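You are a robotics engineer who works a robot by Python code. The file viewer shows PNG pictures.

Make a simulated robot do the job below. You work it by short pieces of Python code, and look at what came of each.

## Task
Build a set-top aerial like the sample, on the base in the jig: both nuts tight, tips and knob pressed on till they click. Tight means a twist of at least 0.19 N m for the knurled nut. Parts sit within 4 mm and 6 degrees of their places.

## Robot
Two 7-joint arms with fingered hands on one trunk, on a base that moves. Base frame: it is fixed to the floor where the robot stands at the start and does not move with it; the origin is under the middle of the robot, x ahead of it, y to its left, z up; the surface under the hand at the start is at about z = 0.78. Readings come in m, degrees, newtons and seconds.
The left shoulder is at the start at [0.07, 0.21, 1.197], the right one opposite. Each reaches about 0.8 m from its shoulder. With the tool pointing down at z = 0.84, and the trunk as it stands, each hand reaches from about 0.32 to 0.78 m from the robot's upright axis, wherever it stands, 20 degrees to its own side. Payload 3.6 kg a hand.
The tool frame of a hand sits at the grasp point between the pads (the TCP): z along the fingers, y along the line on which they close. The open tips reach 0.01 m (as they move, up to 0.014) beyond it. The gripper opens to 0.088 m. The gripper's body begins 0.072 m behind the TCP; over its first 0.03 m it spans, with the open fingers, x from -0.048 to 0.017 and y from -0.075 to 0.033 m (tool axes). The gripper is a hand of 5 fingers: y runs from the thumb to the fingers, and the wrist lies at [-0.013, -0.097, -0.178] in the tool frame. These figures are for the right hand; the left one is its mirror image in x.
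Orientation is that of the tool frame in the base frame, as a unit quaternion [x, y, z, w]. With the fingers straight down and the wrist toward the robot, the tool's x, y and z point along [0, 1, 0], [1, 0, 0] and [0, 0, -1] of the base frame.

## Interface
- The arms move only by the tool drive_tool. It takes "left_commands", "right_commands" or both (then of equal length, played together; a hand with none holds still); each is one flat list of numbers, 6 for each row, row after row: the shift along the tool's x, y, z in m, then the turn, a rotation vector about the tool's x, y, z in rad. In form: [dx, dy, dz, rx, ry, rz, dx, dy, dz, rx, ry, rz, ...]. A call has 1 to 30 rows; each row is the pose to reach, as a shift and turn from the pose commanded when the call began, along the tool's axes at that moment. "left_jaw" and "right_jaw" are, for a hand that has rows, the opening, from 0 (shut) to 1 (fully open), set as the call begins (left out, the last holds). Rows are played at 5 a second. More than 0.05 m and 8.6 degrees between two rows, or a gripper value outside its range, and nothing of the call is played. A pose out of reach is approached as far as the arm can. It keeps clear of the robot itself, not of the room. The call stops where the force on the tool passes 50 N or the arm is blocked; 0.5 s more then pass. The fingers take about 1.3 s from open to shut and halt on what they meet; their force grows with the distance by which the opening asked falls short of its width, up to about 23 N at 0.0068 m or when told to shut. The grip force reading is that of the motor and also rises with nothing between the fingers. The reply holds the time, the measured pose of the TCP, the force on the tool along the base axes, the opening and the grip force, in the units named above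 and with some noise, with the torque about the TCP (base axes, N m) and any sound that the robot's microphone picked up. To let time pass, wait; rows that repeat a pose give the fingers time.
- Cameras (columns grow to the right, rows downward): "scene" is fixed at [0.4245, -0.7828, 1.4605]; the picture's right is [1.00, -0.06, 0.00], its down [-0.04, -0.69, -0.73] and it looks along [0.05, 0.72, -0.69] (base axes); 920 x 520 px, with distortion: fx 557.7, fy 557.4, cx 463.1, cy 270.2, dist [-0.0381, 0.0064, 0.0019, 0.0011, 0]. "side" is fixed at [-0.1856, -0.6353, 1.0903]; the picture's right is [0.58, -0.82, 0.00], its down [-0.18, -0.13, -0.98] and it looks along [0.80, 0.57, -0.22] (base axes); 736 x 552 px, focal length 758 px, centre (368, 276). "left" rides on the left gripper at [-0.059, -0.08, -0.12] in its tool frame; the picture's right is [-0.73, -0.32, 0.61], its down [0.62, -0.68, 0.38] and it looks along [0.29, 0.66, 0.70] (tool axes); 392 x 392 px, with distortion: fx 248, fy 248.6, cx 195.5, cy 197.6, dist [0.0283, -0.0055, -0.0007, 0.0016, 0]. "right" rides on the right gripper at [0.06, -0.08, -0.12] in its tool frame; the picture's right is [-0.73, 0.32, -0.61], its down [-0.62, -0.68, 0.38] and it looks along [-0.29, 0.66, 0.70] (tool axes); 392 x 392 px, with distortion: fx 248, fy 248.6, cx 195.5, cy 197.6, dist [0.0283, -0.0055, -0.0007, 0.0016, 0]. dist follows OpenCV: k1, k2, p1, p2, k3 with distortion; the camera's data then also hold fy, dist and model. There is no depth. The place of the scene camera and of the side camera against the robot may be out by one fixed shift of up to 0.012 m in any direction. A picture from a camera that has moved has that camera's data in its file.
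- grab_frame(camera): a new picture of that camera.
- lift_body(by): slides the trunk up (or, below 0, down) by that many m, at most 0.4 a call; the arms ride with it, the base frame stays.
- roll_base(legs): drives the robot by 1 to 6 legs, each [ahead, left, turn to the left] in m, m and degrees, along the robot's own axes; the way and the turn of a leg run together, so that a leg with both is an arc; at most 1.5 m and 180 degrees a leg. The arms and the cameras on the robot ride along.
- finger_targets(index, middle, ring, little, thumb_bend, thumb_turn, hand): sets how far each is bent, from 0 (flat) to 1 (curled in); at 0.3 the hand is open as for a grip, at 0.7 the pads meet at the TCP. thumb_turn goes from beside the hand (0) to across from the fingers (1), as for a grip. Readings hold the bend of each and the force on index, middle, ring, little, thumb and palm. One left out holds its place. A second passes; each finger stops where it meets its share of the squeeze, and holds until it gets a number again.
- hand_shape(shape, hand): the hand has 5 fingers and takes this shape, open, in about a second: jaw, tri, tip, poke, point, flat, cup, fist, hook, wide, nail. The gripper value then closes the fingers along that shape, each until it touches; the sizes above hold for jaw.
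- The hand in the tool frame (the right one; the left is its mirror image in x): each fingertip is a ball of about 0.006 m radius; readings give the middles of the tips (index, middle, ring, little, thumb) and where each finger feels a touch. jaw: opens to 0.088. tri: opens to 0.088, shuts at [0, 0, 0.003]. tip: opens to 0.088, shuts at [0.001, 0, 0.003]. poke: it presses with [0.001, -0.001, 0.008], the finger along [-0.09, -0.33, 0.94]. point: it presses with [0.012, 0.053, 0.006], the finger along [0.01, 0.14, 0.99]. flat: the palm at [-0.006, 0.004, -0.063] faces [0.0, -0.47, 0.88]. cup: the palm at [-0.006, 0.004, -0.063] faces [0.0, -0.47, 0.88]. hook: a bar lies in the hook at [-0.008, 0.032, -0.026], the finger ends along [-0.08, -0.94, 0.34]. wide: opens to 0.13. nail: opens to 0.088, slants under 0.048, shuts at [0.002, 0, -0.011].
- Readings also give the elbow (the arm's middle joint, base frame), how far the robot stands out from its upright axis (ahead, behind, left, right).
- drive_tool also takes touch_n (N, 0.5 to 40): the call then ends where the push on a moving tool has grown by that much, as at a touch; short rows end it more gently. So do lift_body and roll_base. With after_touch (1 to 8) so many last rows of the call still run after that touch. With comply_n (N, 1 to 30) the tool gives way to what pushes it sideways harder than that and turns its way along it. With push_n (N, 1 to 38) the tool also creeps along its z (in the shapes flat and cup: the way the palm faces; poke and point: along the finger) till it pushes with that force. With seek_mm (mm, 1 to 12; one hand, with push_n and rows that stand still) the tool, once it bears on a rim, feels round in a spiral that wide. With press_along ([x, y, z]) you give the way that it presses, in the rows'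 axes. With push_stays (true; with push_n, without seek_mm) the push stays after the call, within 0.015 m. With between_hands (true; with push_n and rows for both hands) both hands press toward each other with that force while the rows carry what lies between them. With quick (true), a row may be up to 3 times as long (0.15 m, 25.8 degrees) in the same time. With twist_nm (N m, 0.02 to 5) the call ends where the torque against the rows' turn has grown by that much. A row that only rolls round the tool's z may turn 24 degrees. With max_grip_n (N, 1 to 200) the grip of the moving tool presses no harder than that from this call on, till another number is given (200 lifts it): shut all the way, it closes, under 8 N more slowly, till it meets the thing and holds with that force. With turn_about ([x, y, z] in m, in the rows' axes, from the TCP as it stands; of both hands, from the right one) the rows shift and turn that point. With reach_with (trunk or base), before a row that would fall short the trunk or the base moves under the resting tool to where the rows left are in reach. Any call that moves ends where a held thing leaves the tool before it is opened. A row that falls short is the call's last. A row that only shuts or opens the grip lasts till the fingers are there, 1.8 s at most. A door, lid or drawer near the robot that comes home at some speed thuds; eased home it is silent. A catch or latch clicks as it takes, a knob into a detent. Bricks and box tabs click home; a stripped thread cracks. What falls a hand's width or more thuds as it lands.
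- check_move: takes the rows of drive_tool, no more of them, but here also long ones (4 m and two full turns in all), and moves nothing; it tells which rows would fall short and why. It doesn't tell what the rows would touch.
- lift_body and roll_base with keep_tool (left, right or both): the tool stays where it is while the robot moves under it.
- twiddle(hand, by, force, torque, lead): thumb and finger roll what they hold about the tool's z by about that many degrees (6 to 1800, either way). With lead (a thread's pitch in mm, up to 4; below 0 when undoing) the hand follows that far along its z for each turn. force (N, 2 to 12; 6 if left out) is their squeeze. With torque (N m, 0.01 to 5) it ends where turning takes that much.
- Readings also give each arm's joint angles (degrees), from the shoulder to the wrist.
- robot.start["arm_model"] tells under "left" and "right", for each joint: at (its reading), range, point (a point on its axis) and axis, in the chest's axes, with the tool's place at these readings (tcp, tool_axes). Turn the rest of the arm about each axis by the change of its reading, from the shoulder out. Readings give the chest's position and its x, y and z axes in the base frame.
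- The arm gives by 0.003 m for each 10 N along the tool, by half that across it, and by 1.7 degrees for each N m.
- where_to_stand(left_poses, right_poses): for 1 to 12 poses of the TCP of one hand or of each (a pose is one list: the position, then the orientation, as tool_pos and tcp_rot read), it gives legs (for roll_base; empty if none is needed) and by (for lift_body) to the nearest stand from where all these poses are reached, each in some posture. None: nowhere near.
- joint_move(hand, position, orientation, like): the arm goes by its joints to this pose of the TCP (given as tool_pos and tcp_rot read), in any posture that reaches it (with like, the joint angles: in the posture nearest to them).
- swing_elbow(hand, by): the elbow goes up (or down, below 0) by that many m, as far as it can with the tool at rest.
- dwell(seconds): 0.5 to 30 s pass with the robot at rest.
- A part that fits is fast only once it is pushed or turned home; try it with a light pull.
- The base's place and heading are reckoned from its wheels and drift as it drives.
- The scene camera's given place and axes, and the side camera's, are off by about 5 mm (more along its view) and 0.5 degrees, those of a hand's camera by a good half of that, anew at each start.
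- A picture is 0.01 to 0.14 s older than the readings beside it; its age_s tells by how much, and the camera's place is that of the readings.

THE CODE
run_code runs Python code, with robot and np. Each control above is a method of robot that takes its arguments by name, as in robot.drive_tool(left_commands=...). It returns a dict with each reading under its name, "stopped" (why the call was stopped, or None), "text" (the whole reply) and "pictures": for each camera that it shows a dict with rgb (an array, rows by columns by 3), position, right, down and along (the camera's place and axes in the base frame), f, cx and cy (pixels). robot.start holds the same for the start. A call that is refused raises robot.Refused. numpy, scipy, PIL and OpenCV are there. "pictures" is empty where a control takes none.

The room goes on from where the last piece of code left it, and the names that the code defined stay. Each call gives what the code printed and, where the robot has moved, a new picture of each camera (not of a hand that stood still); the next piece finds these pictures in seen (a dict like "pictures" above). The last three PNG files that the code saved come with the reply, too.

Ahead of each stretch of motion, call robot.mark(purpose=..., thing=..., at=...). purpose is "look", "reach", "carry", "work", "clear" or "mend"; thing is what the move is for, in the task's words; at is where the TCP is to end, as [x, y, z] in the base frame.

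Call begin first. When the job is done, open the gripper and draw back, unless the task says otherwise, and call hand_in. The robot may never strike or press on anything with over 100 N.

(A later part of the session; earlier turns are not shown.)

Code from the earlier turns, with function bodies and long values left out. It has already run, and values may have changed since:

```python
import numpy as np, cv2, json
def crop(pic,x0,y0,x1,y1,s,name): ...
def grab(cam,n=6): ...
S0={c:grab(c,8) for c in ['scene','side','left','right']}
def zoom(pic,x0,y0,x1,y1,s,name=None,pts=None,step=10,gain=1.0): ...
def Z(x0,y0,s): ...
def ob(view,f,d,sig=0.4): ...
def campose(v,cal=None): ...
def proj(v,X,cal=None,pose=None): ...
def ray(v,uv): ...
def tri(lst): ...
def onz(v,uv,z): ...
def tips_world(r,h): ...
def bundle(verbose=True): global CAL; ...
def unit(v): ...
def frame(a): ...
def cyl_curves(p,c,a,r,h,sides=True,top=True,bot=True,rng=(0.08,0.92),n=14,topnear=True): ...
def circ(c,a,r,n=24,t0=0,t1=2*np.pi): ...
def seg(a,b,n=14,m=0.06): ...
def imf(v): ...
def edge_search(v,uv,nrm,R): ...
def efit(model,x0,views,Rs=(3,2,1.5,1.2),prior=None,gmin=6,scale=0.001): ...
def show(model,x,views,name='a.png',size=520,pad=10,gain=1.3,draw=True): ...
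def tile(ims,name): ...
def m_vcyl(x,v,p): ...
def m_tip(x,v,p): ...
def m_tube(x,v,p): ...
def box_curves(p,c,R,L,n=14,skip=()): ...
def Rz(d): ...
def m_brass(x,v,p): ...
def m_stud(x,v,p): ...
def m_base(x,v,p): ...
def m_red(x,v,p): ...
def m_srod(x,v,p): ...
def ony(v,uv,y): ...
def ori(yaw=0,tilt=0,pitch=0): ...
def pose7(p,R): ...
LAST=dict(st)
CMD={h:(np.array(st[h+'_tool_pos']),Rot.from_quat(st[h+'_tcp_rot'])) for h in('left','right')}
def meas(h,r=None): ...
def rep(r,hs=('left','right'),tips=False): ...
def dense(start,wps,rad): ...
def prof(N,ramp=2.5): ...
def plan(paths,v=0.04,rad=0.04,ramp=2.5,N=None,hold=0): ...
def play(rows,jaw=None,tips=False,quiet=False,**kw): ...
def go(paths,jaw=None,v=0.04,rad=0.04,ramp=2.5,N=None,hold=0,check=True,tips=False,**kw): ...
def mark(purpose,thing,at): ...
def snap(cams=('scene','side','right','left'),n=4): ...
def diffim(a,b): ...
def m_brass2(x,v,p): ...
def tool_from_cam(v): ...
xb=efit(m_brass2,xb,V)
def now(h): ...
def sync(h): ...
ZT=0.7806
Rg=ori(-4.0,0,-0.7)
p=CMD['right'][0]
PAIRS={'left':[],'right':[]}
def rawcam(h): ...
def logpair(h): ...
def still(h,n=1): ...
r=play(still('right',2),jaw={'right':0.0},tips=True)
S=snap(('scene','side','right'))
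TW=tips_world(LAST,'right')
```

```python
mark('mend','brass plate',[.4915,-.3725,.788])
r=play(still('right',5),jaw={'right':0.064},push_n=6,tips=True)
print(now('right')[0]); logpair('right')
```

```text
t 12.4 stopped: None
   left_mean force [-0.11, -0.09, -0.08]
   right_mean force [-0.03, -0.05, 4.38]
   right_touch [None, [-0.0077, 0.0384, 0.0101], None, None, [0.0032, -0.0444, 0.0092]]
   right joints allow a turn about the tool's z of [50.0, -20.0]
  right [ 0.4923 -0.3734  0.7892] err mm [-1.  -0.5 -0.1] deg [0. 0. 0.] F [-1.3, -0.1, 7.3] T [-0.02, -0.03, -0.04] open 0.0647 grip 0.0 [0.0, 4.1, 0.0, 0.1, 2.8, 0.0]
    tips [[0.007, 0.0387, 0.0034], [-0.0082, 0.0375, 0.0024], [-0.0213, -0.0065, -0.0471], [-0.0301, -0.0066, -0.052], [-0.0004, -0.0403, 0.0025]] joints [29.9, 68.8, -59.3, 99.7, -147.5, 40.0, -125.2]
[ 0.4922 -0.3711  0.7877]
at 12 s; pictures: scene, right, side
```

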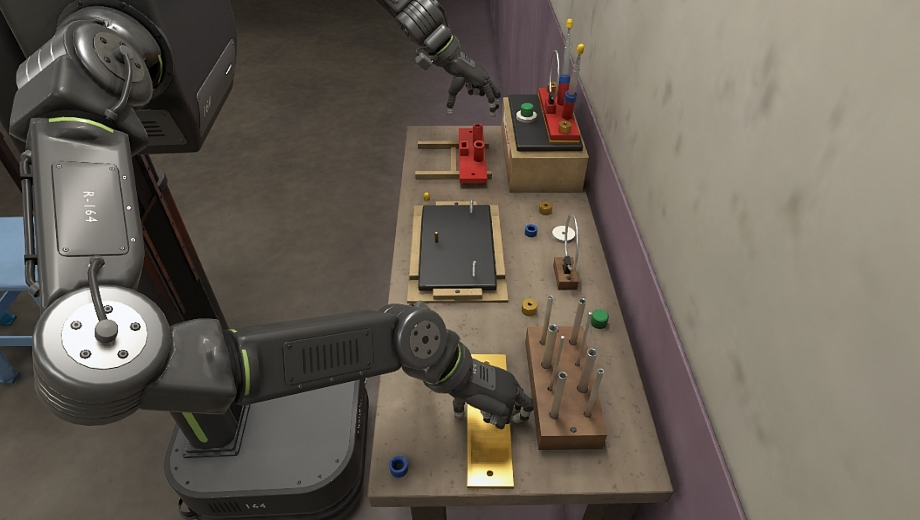

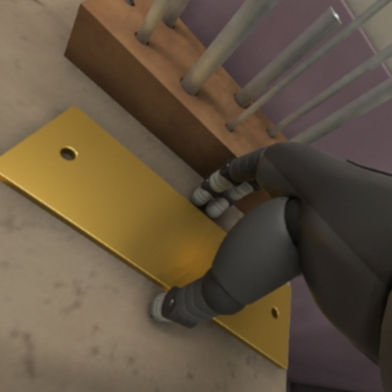

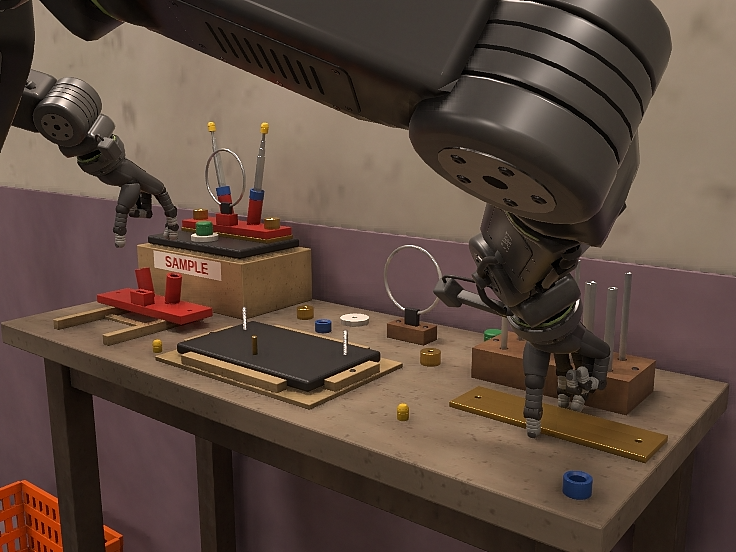

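```python
r=play(still('right',4),jaw={'right':0.0},push_n=7,max_grip_n=10,tips=True)
print(now('right')[0]); logpair('right')
```

```text
t 13.9 stopped: None
   left_mean force [0.0, 0.14, 0.12]
   right_mean force [-0.01, 0.06, 6.8]
   right_touch [[0.0064, 0.0278, 0.0036], [-0.0079, 0.0284, 0.0033], None, None, [0.0025, -0.0338, 0.0069]]
   right joints allow a turn about the tool's z of [50.0, -20.0]
  right [ 0.4923 -0.3733  0.7895] err mm [0.  0.1 0.3] deg [-0.08  0.08 -0.  ] F [-0.5, 0.4, 8.4] T [0.02, 0.25, 0.0] open 0.053 grip 9.6 [3.7, 3.9, 0.0, 0.0, 11.6, 0.1]
    tips [[0.0074, 0.0313, 0.003], [-0.0068, 0.0314, 0.0033], [-0.0212, -0.0063, -0.0493], [-0.03, -0.0071, -0.0541], [-0.0001, -0.0336, 0.0017]] joints [30.0, 68.8, -59.3, 99.7, -147.2, 40.0, -125.4]
[ 0.4923 -0.371   0.7884]
at 14 s; pictures: scene, right, side
```

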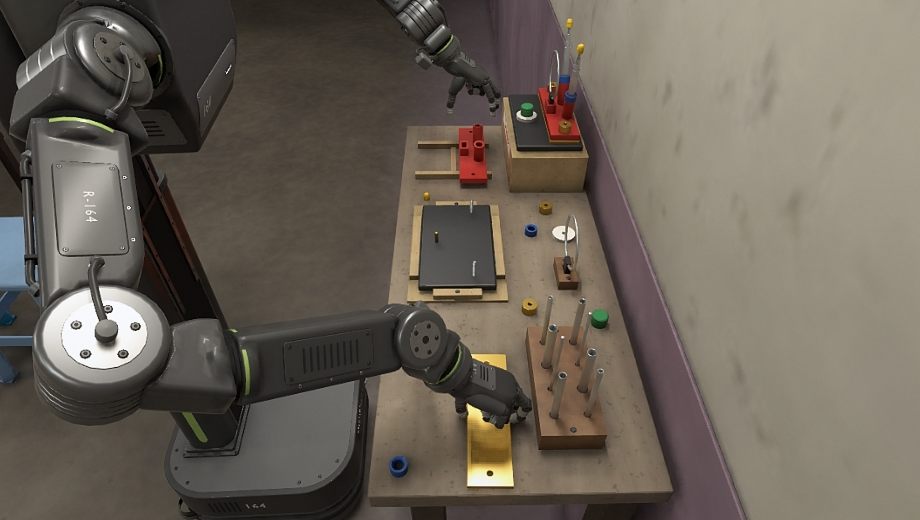

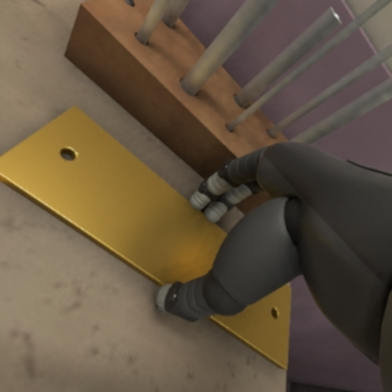

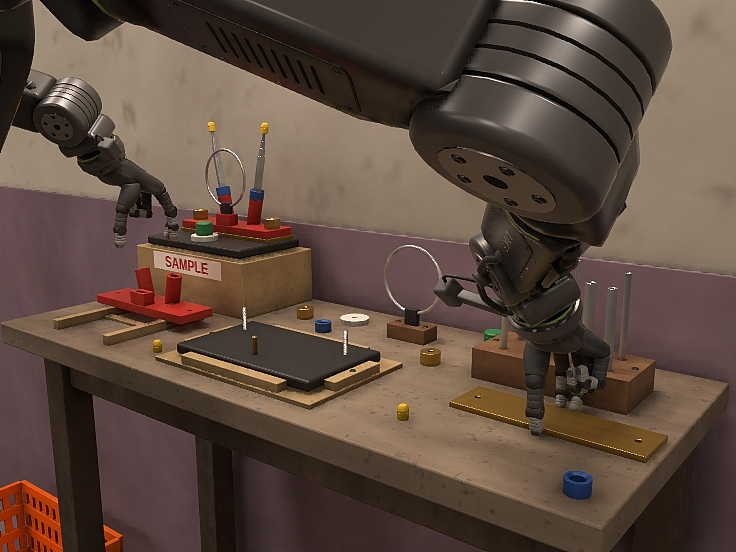

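```python
mark('carry','brass plate',[.4923,-.365,.815])
p,R=CMD['right']
r=go({'right':[(p+[0,0,.010],R),(p+[0,.004,.024],R)]},v=0.006,ramp=1.5,tips=True)
print(now('right')[0]); logpair('right')
```

```text
t 15.5 stopped: stopped in row 6 (right hand): the held thing left the tool; the commanded pose is now the measured one
   right joints allow a turn about the tool's z of [50.0, -20.0]
   stopped in row 6 (right hand) the held thing left the tool; the commanded pose is now the measured one
  right [ 0.4945 -0.3714  0.8006] err mm [  2.2  -2.1 -12.9] deg [-0.  0.  0.] F [-0.4, 0.4, 0.5] T [0.01, -0.01, 0.0] open 0.0238 grip 0.1 [0.1, 0.0, 0.0, 0.0, 0.0, 0.1]
    tips [[0.0069, 0.0179, 0.0026], [-0.0067, 0.018, 0.0035], [-0.0212, -0.0059, -0.0455], [-0.0307, -0.0071, -0.0525], [-0.0004, -0.017, 0.0027]] joints [30.8, 69.8, -59.0, 101.4, -146.2, 41.4, -125.6]
[ 0.4947 -0.3705  0.7993]
at 16 s; pictures: scene, right, side
```

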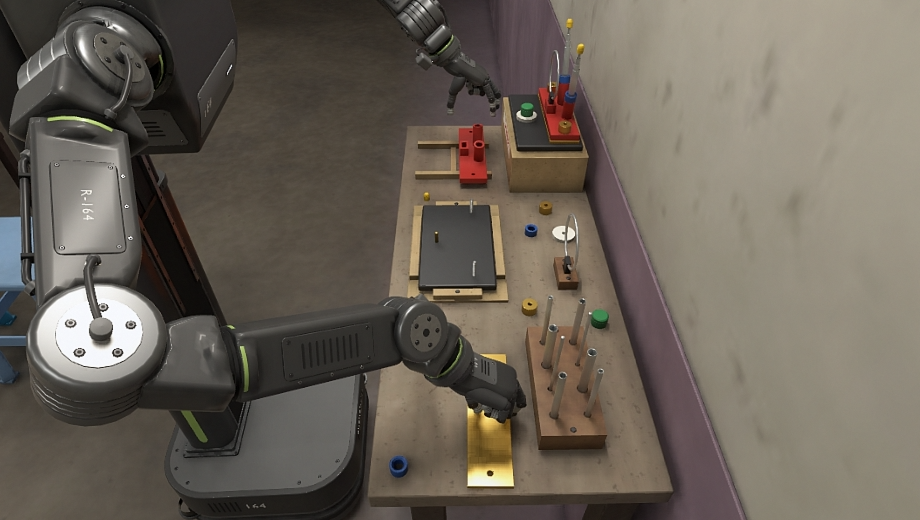

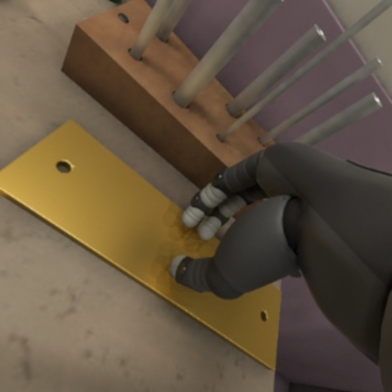

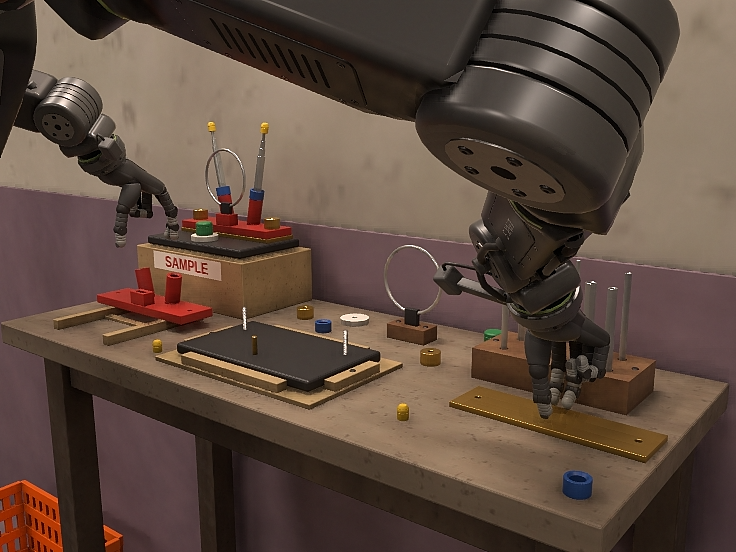

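```python
S=snap(('scene','side','right')); xb=efit(m_brass2,xb,list(S.values())); print(xb)
mark('mend','brass plate',[.4915,-.3725,.795])
rep(robot.hand_shape(shape='nail',hand='right'),['right'],True)
CMD['right']=meas('right')
r=go({'right':[([.4916,-.3728,.7965],ori(-4.0))]},jaw={'right':0.063},N=3,ramp=.5,tips=True); logpair('right')
S=snap(('scene','side','right'))
TW=tips_world(LAST,'right')
tile([zoom(S['side'],510,370,610,440,10,pts=proj(S['side'],TW),gain=1.5),zoom(S['scene'],440,380,545,435,10,pts=proj(S['scene'],TW),gain=1.5)],'a.png')
zoom(S['right'],130,160,280,330,6,'b.png',pts=proj(S['right'],TW),gain=1.6)
```

```text
[ 0.4926 -0.3725 -0.004 ]
t 17.1 stopped: None
  right [ 0.4942 -0.3714  0.8004] err mm [-0.3  0.  -0.2] deg [0. 0. 0.] F [0.1, -0.1, -0.6] T [-0.04, 0.01, 0.0] open 0.083 grip 0.0 [0.1, 0.1, 0.1, 0.0, 0.0, 0.0]
    tips [[0.0031, 0.0478, 0.0034], [-0.0072, -0.0049, -0.037], [-0.0212, -0.0059, -0.0455], [-0.0307, -0.0071, -0.0525], [-0.0006, -0.0471, 0.0017]] joints [30.7, 69.8, -59.0, 101.4, -146.2, 41.4, -125.6]
t 18.4 stopped: None
   right joints allow a turn about the tool's z of [50.0, -20.0]
  right [ 0.4907 -0.3737  0.7975] err mm [-0.9 -0.9  1. ] deg [-0.25 -0.07 -0.37] F [0.2, 0.8, 0.3] T [-0.01, 0.01, 0.01] open 0.0625 grip 0.1 [0.0, 0.0, 0.0, 0.0, 0.1, 0.0]
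    tips [[0.0002, 0.0373, -0.0021], [-0.0076, -0.0038, -0.0383], [-0.0211, -0.0054, -0.0468], [-0.0312, -0.0061, -0.0519], [-0.0015, -0.038, -0.0032]] joints [30.5, 69.9, -59.2, 101.3, -145.8, 41.1, -125.8]
at 18 s; pictures: scene, right, side, a.png, b.png
```

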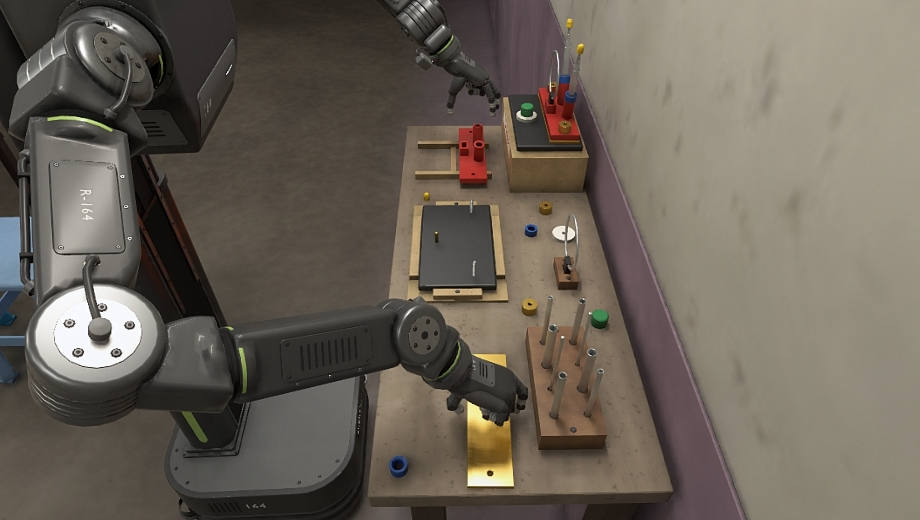

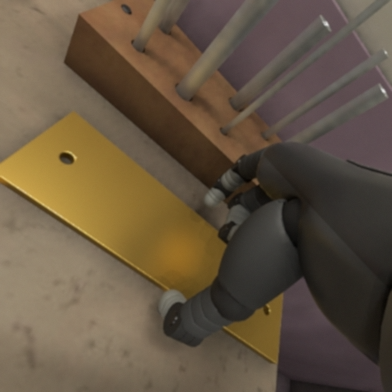

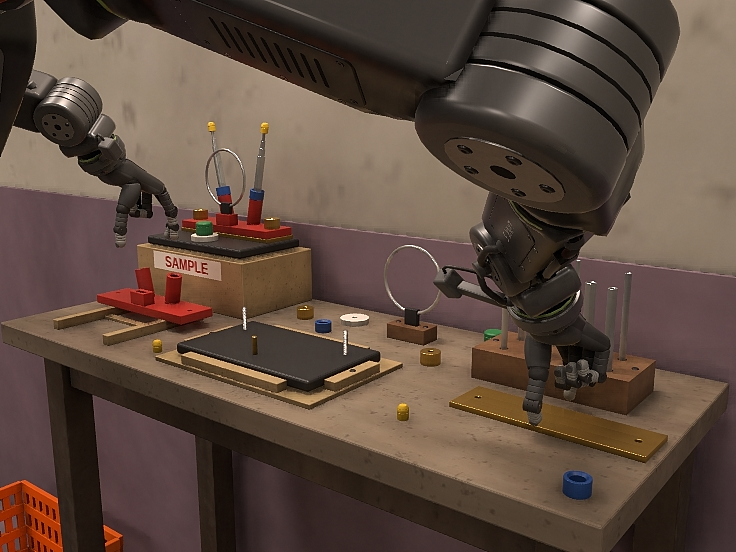

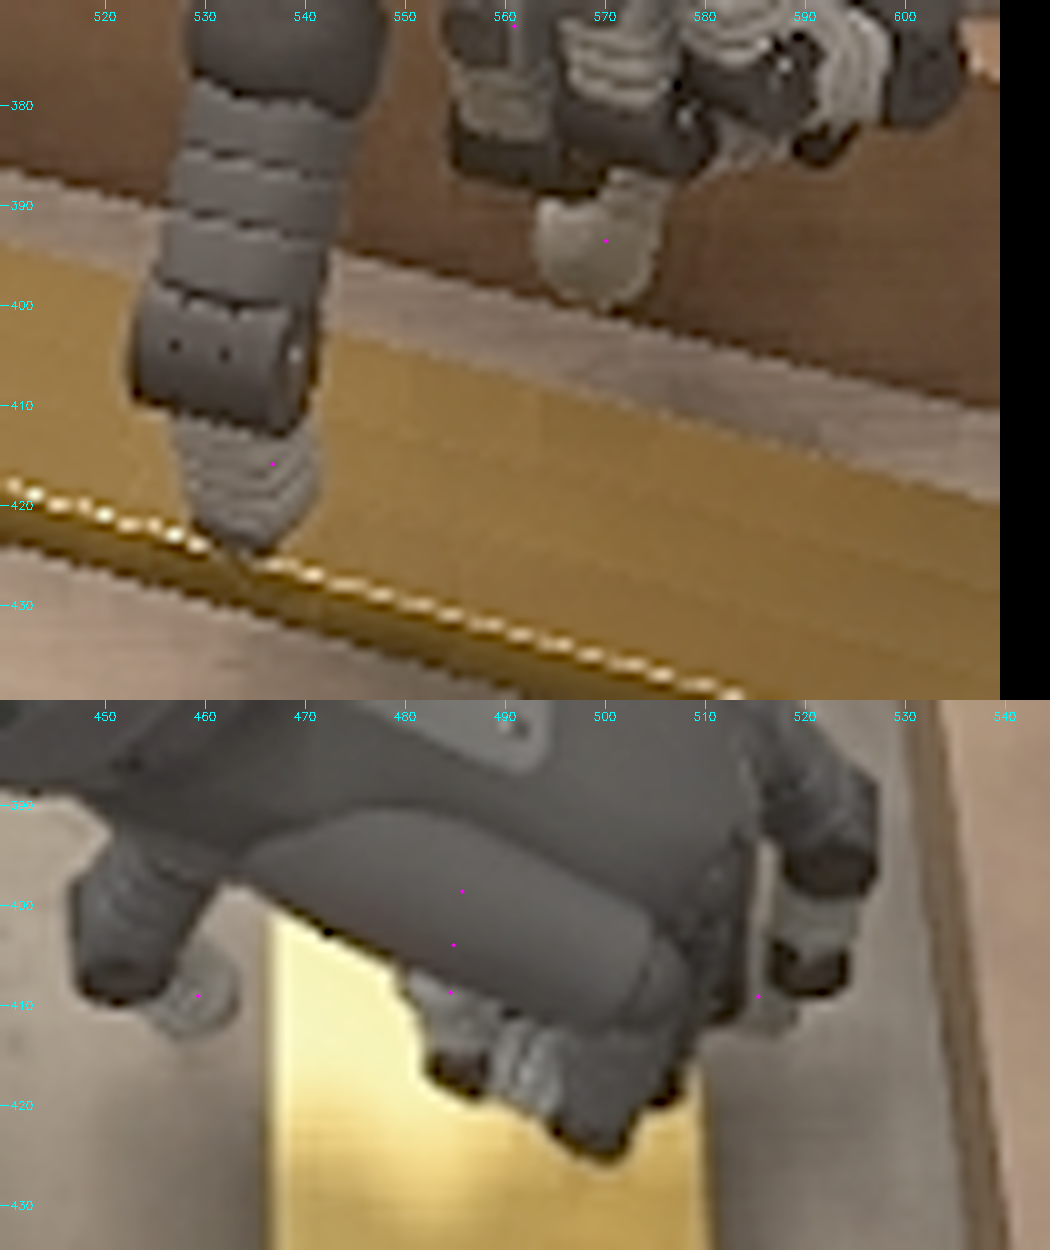

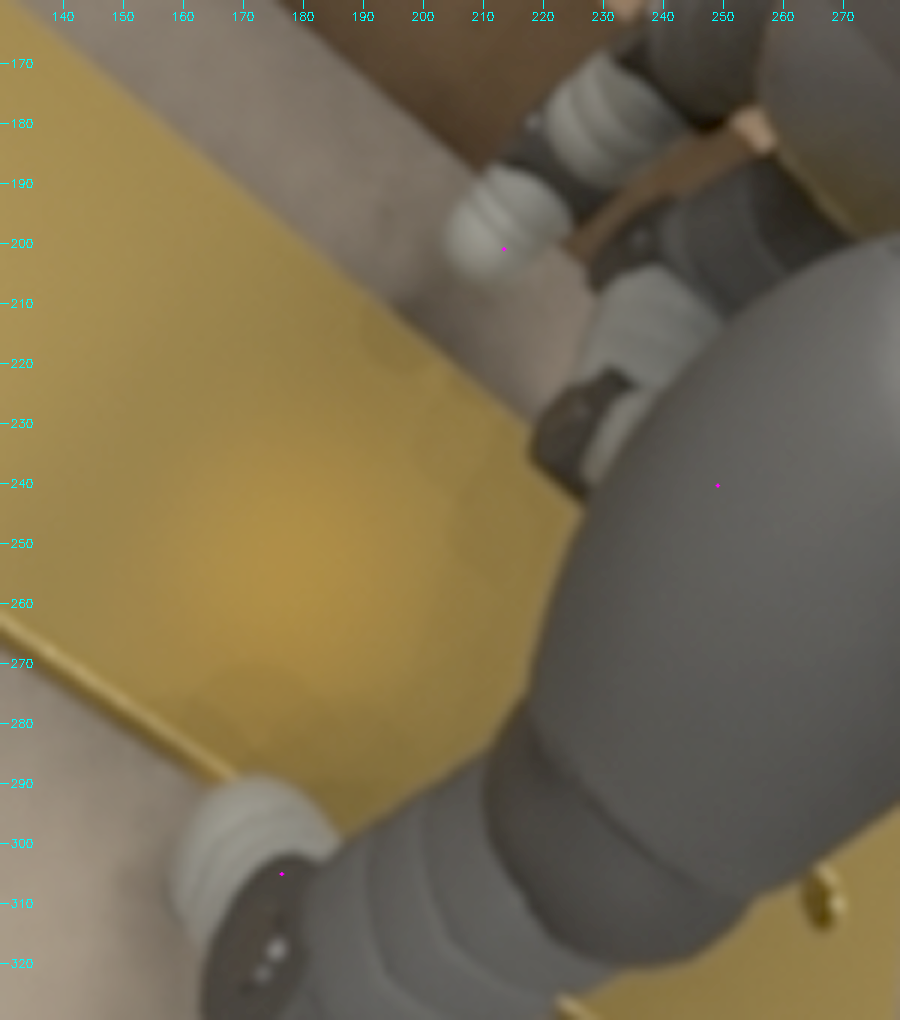

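```python
CMD['right']=meas('right')
mark('mend','brass plate',[.4926,-.3722,.785])
r=go({'right':[([.4928,-.3722,.7935],ori(-4.0,0,-.3)),([.4928,-.3722,.7865],ori(-4.0,0,-.3))]},N=3,ramp=.5,rad=.002,tips=True); logpair('right')
r=play(still('right',4),push_n=8,tips=True); logpair('right')
```

```text
t 19.5 stopped: None
   right joints allow a turn about the tool's z of [50.0, -20.0]
  right [ 0.494  -0.3735  0.785 ] err mm [ 1.2 -1.3 -1.5] deg [0.26 0.21 0.19] F [0.8, 1.2, 0.1] T [-0.02, 0.0, 0.0] open 0.0632 grip 0.1 [0.0, 0.1, 0.0, 0.0, 0.0, 0.0]
    tips [[0.0004, 0.0386, -0.0026], [-0.0076, -0.0038, -0.0383], [-0.0213, -0.0062, -0.0464], [-0.0312, -0.0061, -0.0519], [-0.0001, -0.038, -0.0025]] joints [30.2, 68.6, -59.6, 98.9, -145.6, 39.3, -126.9]
t 20.5 stopped: None
   left_mean force [-0.14, -0.01, -0.2]
   right_mean force [-0.09, -0.22, 5.84]
   right_touch [[0.002, 0.0388, 0.0051], None, None, None, [-0.0038, -0.0399, 0.0048]]
   right joints allow a turn about the tool's z of [50.0, -20.0]
  right [ 0.4941 -0.3714  0.7853] err mm [ 1.3  0.8 -1.2] deg [0.34 0.13 0.19] F [1.5, -1.5, 7.9] T [-0.01, 0.06, 0.03] open 0.0625 grip 0.1 [3.2, 0.0, 0.0, 0.0, 5.5, 0.0]
    tips [[-0.0007, 0.0372, -0.0017], [-0.0076, -0.0038, -0.0383], [-0.0213, -0.0062, -0.0464], [-0.0312, -0.0061, -0.0519], [-0.0018, -0.0378, -0.0021]] joints [30.3, 68.2, -59.7, 98.4, -145.7, 39.1, -127.1]
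at 20 s; pictures: scene, right, side
```

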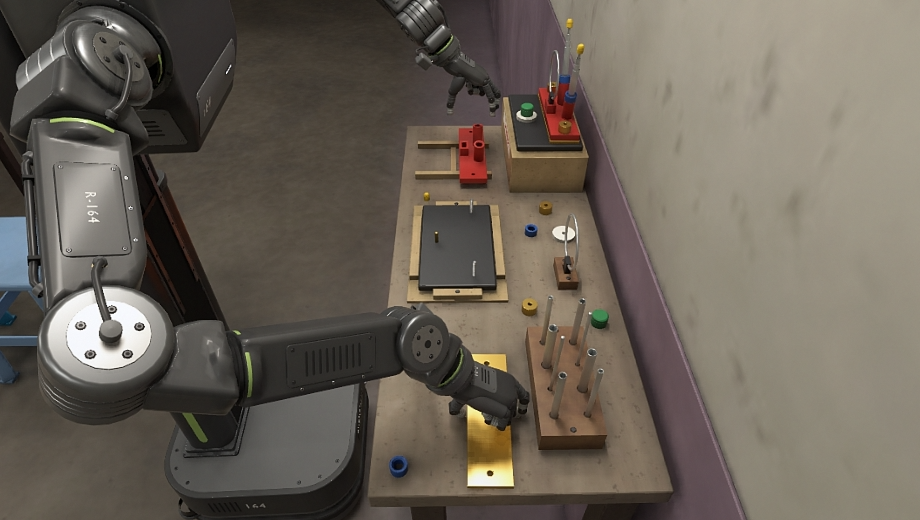

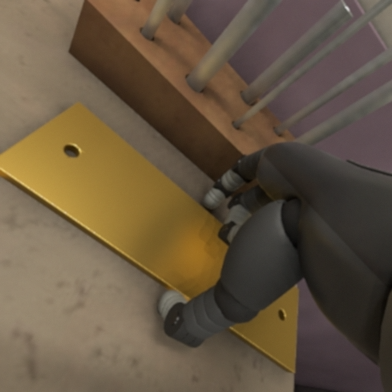

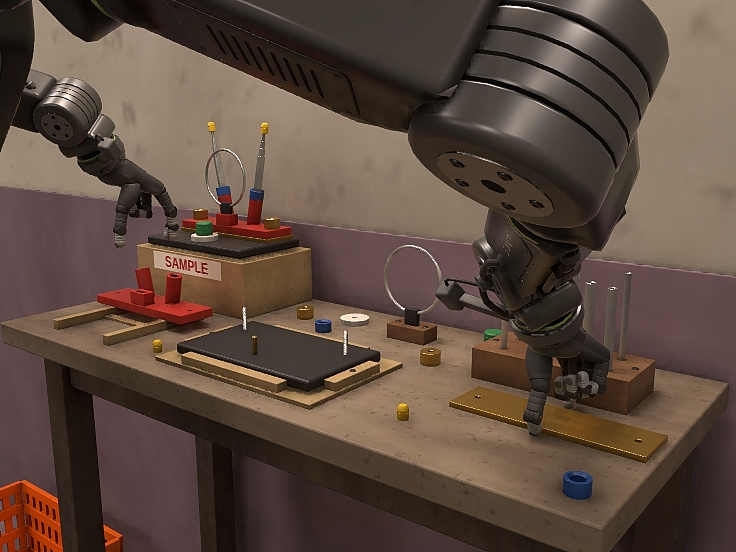

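```python
r=play(still('right',4),push_n=14,quiet=True)
r=play(still('right',4),jaw={'right':0.0},push_n=14,max_grip_n=16,tips=True); logpair('right')
S=snap(('scene','side','right'))
TW=tips_world(LAST,'right')
tile([zoom(S['side'],510,370,610,440,10,pts=proj(S['side'],TW),gain=1.5),zoom(S['scene'],440,380,545,435,10,pts=proj(S['scene'],TW),gain=1.5)],'a.png')
```

```text
t 22.8 stopped: None
   left_mean force [-0.06, 0.03, -0.16]
   right_mean force [-1.02, -0.26, 8.73]
   right_touch [[-0.0005, 0.0275, -0.0056], None, None, None, [-0.0005, -0.0304, -0.0043]]
   right joints allow a turn about the tool's z of [50.0, -20.0]
  right [ 0.4934 -0.3713  0.779 ] err mm [-0.9 -0.2 -6.3] deg [ 0.07 -0.41 -0.16] F [-0.9, 0.1, 12.6] T [0.0, 0.05, 0.0] open 0.0533 grip 5.1 [7.3, 0.0, 0.0, 0.1, 12.7, 0.0]
    tips [[0.0004, 0.0316, -0.0086], [-0.007, -0.0026, -0.0448], [-0.0209, -0.0063, -0.0497], [-0.0298, -0.0062, -0.0559], [0.0006, -0.0337, -0.0077]] joints [29.9, 67.6, -59.7, 97.6, -146.4, 38.6, -126.7]
at 23 s; pictures: scene, right, side, a.png
```

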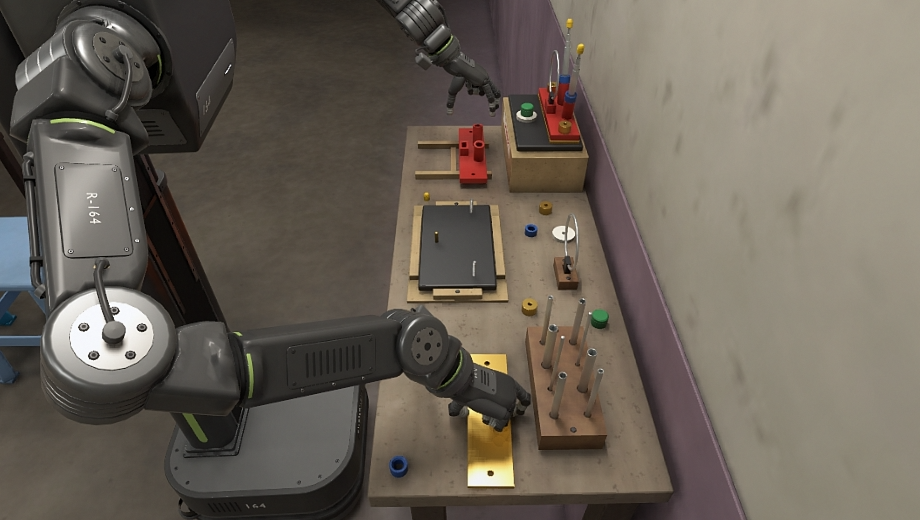

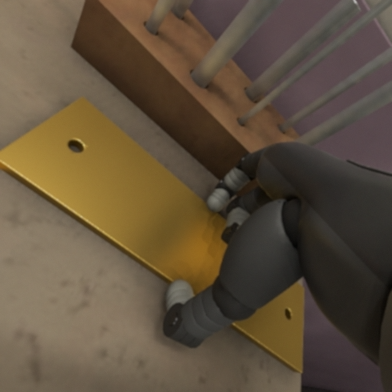

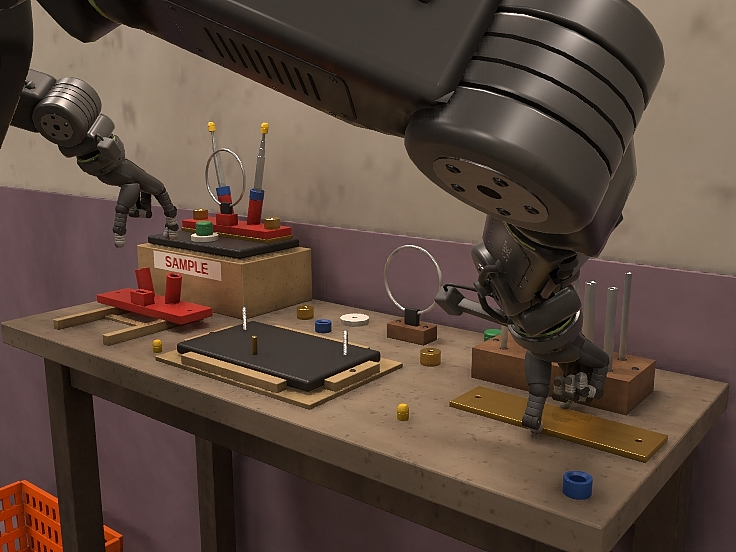

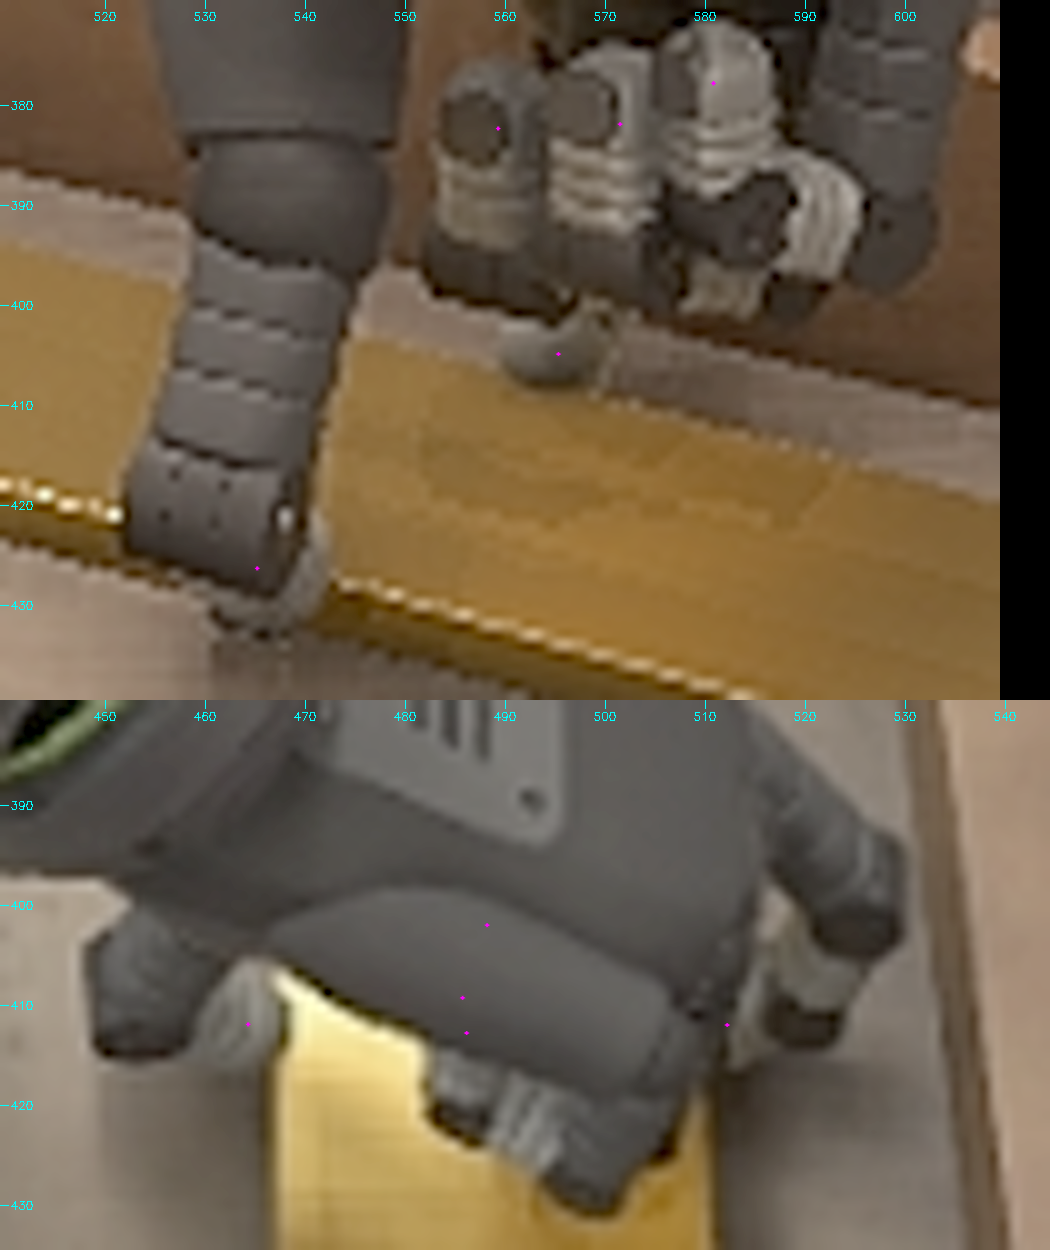

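```python
mark('carry','brass plate',[.4934,-.3713,.79])
p,R=CMD['right']
r=go({'right':[(p+[0,0,.013],R)]},N=6,ramp=.5,tips=True)
print(now('right')[0]); logpair('right')
```

```text
t 24.8 stopped: stopped in row 6 (right hand): the held thing left the tool; the commanded pose is now the measured one
   right joints allow a turn about the tool's z of [50.0, -20.0]
   stopped in row 6 (right hand) the held thing left the tool; the commanded pose is now the measured one
  right [ 0.4932 -0.3723  0.7859] err mm [-0.2 -1.  -6.1] deg [-0.07  0.25  0.08] F [0.1, -0.6, 0.8] T [0.0, 0.02, -0.05] open 0.0367 grip 10.1 [0.0, 0.1, 0.0, 0.1, 0.0, 0.0]
    tips [[0.0005, 0.0213, -0.012], [-0.0074, -0.0031, -0.0446], [-0.0204, -0.0053, -0.0505], [-0.0314, -0.0054, -0.0563], [0.0016, -0.0233, -0.0111]] joints [30.1, 68.6, -59.6, 99.1, -145.8, 39.4, -126.7]
[ 0.4924 -0.3722  0.7839]
at 25 s; pictures: scene, right, side
```

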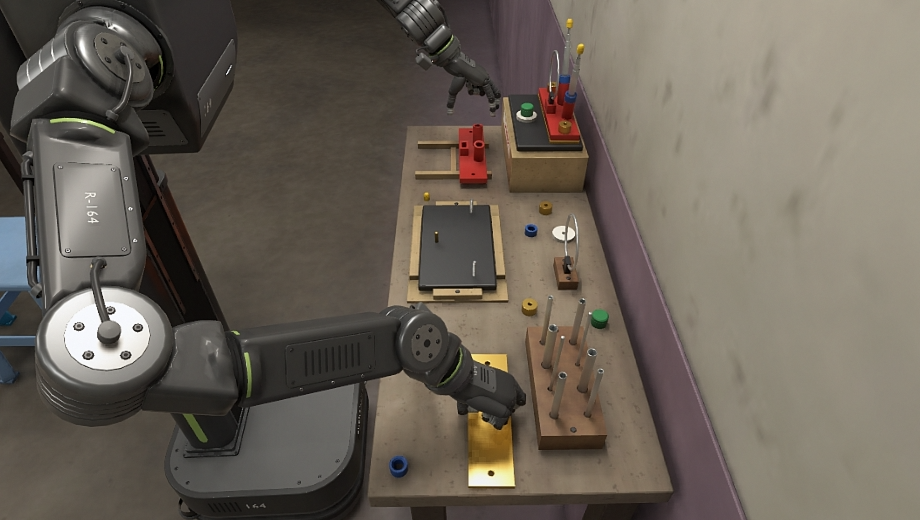

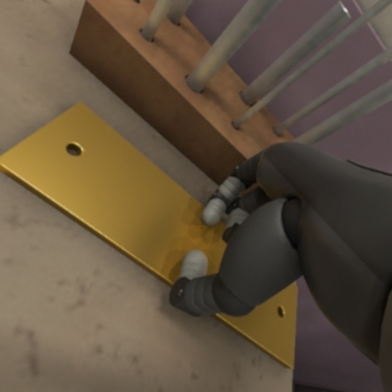

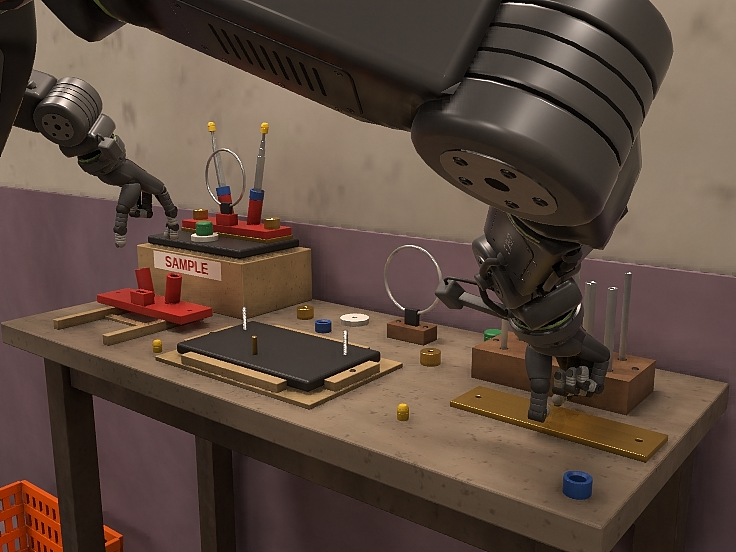

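```python
S=snap(('scene','side','right')); xb=efit(m_brass2,xb,list(S.values())); print(xb)
zoom(S['scene'],355,440,690,520,4,'a.png',gain=1.3)
zoom(S['side'],560,360,736,552,6,'b.png',gain=1.3)
zoom(S['right'],240,250,392,392,6,'c.png',gain=1.6)
```

```text
[ 0.493  -0.3725 -0.0039]
at 26 s; pictures: a.png, b.png, c.png
```

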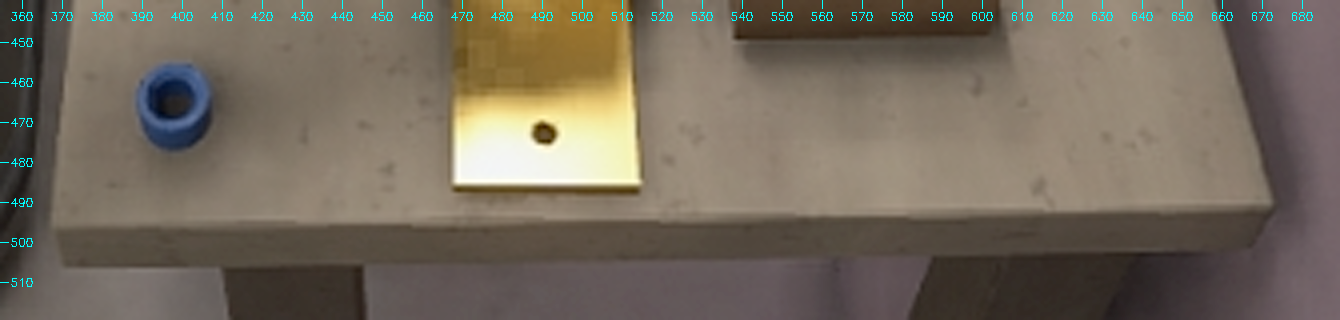

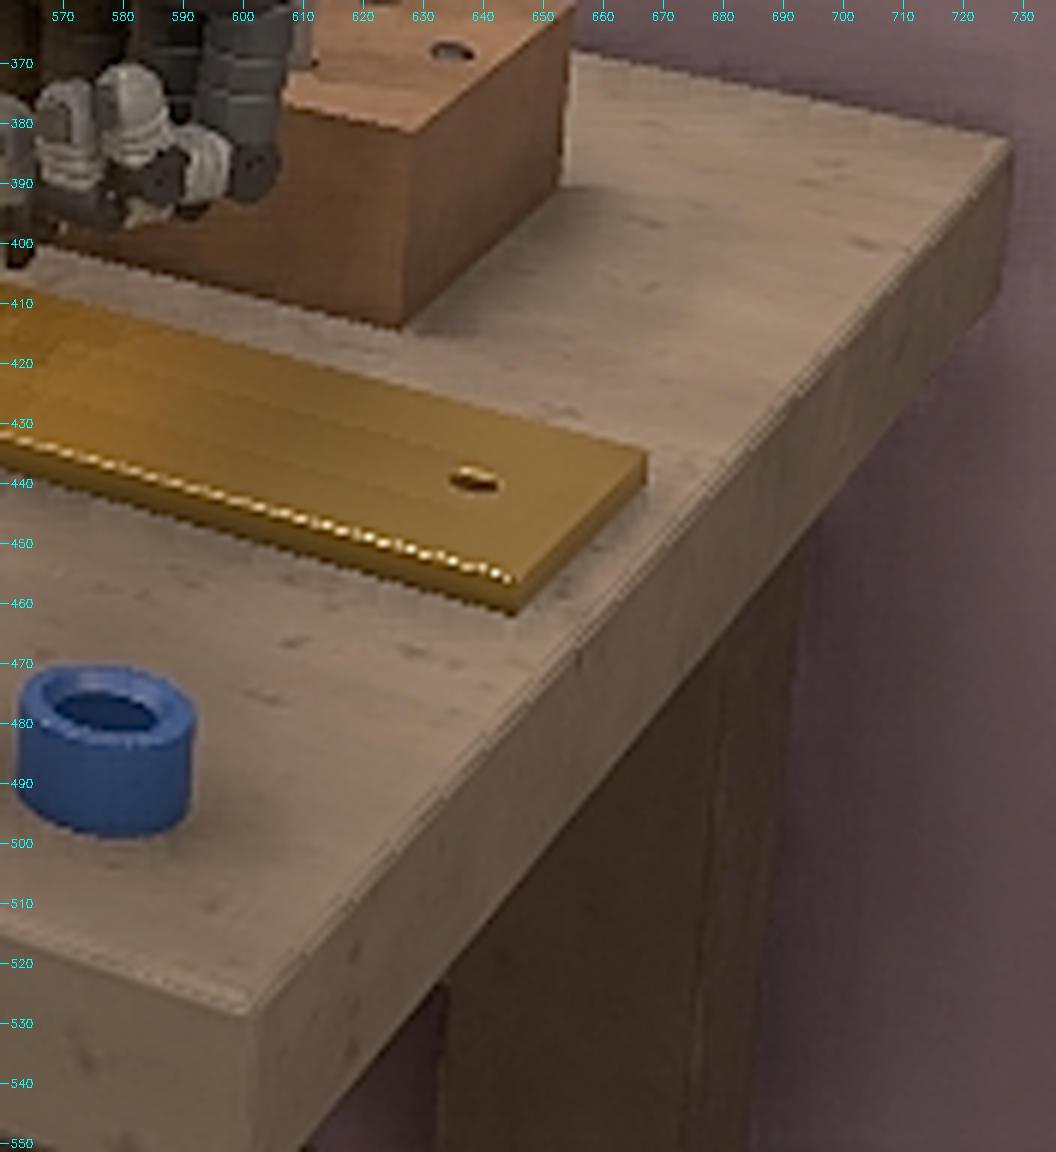

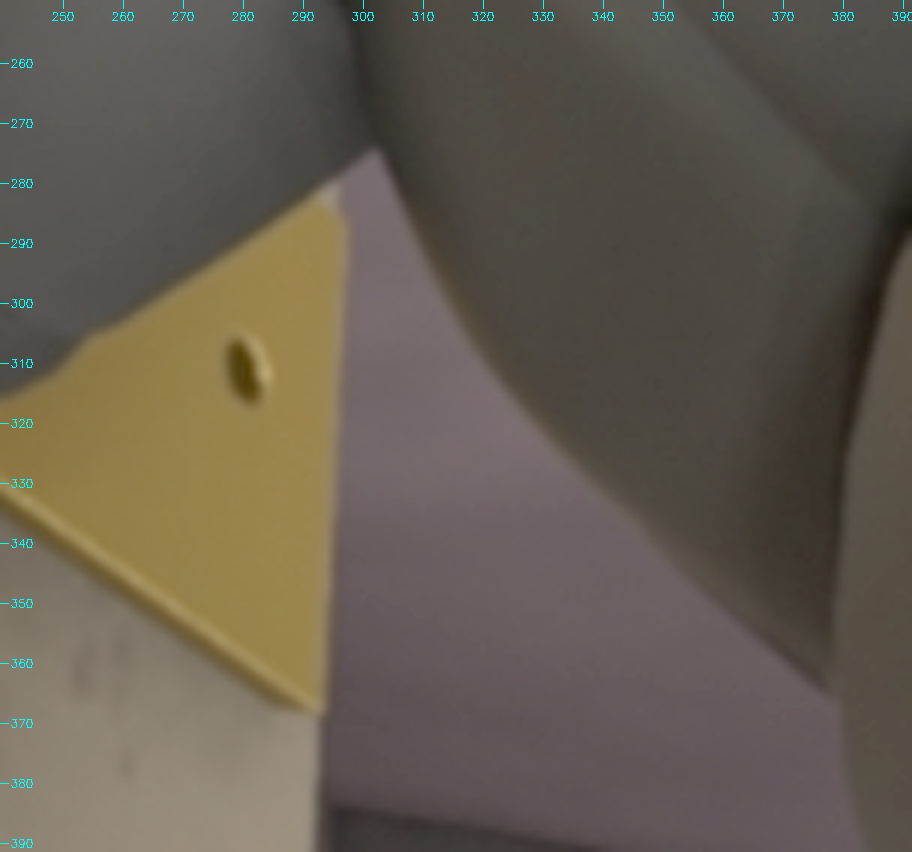

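```python
fa=Z(355,440,4); fb=Z(560,360,6)
c1=tri([(S['scene'],fa(56,228)),(S['side'],fb(248,1012))]); c2=tri([(S['scene'],fa(1273,205)),(S['side'],fb(1014,144))])
print(c1,c2,np.degrees(np.arctan2(*(c2-c1)[[1,0]])))
for q in [(300,225),(540,221),(800,216)]: print(onz(S['scene'],fa(*q),ZT))
for q in [(480,752),(600,620),(700,500)]: print(onz(S['side'],fb(*q),ZT))
print(onz(S0['scene'],(406,126),ZT))
def chk(h,p,R):
    cp,cR=CMD[h]; row=list(cR.inv().apply(np.array(p)-cp))+list((cR.inv()*R).as_rotvec())
    t=robot.check_move(**{h+'_commands':[float(a) for a in row]})['text']; print(np.round(p,3),t.split('\n')[0][:300])
chk('right',[.487,-.49,.783],ori(-4)); chk('right',[.487,-.49,.783],ori(-12)); chk('right',[.495,-.05,.85],ori(-3,8))
```

```text
[ 0.3344 -0.4746  0.7773] [ 0.7119 -0.4926  0.779 ] -2.732390862271702
[ 0.4097 -0.4798  0.7806]
[ 0.4834 -0.483   0.7806]
[ 0.5636 -0.4866  0.7806]
[ 0.4121 -0.4801  0.7806]
[ 0.4622 -0.4829  0.7806]
[ 0.5127 -0.4846  0.7806]
[0.3727 0.4174 0.7806]
[ 0.487 -0.49   0.783] every row is in reach
[ 0.487 -0.49   0.783] every row is in reach
[ 0.495 -0.05   0.85 ] every row is in reach
at 26 s; pictures: scene, right, side
```

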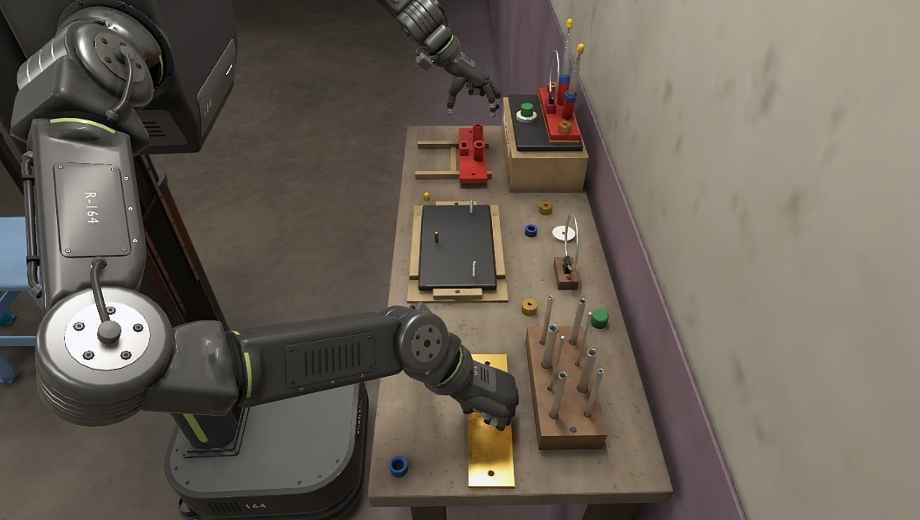

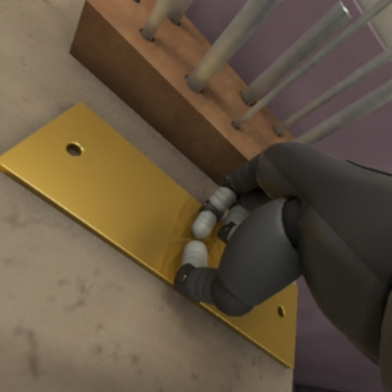

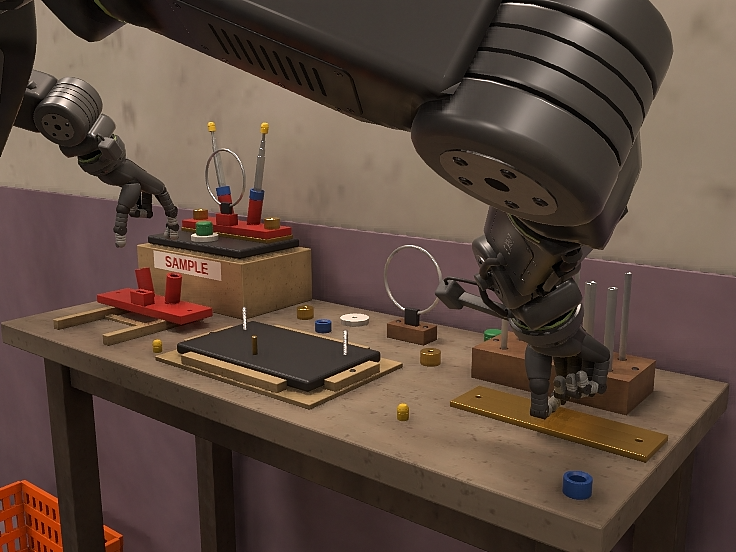

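```python
mark('mend','brass plate',[.495,-.3426,.791])
CMD['right']=meas('right')
r=go({'right':[([.4925,-.365,.803],ori(-3.9,0,-.3)),([.4915,-.3426,.806],ori(-3.9,0,-.3))]},v=.018,ramp=1.5,rad=.015); logpair('right')
rep(robot.hand_shape(shape='jaw',hand='right'),['right'],True)
r=go({'right':[([.495,-.3426,.803],ori(-3.9,0,-.3)),([.495,-.3426,.7915],ori(-3.9,0,-.3))]},jaw={'right':.066},v=.007,ramp=1.5,rad=.005,tips=True); logpair('right')
print(now('right')[0])
```

```text
t 27.4 stopped: None
   right joints allow a turn about the tool's z of [40.0, -20.0]
  right [ 0.4911 -0.3424  0.8057] err mm [-0.4  0.2 -0.3] deg [ 0.25 -0.11  0.09] F [0.7, -0.1, -0.7] T [-0.03, -0.02, -0.01] open 0.0002 grip 16.0 [0.0, 0.0, 0.0, 0.0, 0.0, 0.1]
t 28.4 stopped: None
  right [ 0.4911 -0.3423  0.8055] err mm [-0.4  0.3 -0.5] deg [ 0.33 -0.04  0.09] F [0.2, 0.2, 0.1] T [0.01, -0.01, -0.01] open 0.0799 grip 0.1 [0.0, 0.0, 0.0, 0.0, 0.0, 0.0]
    tips [[0.0032, 0.0461, 0.003], [-0.0091, 0.0462, 0.0032], [-0.0242, 0.0423, 0.0025], [-0.0361, 0.0361, -0.0113], [0.0005, -0.0462, 0.0019]] joints [30.6, 68.3, -58.5, 105.5, -148.6, 45.6, -122.8]
t 29.8 stopped: None
   right joints allow a turn about the tool's z of [40.0, -20.0]
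  right [ 0.4944 -0.343   0.7909] err mm [-0.6 -0.4 -0.6] deg [ 0.33 -0.04  0.09] F [0.4, -0.2, -0.1] T [0.05, -0.01, 0.01] open 0.0669 grip 0.0 [0.1, 0.0, 0.0, 0.0, 0.0, 0.0]
    tips [[0.0055, 0.0389, 0.0026], [-0.0098, 0.0399, 0.0035], [-0.0234, 0.0405, 0.0], [-0.0363, 0.0393, -0.0117], [0.0002, -0.0389, 0.0032]] joints [30.1, 66.4, -58.9, 102.7, -149.8, 44.2, -123.0]
[ 0.4942 -0.3411  0.7901]
at 30 s; pictures: scene, right, side
```

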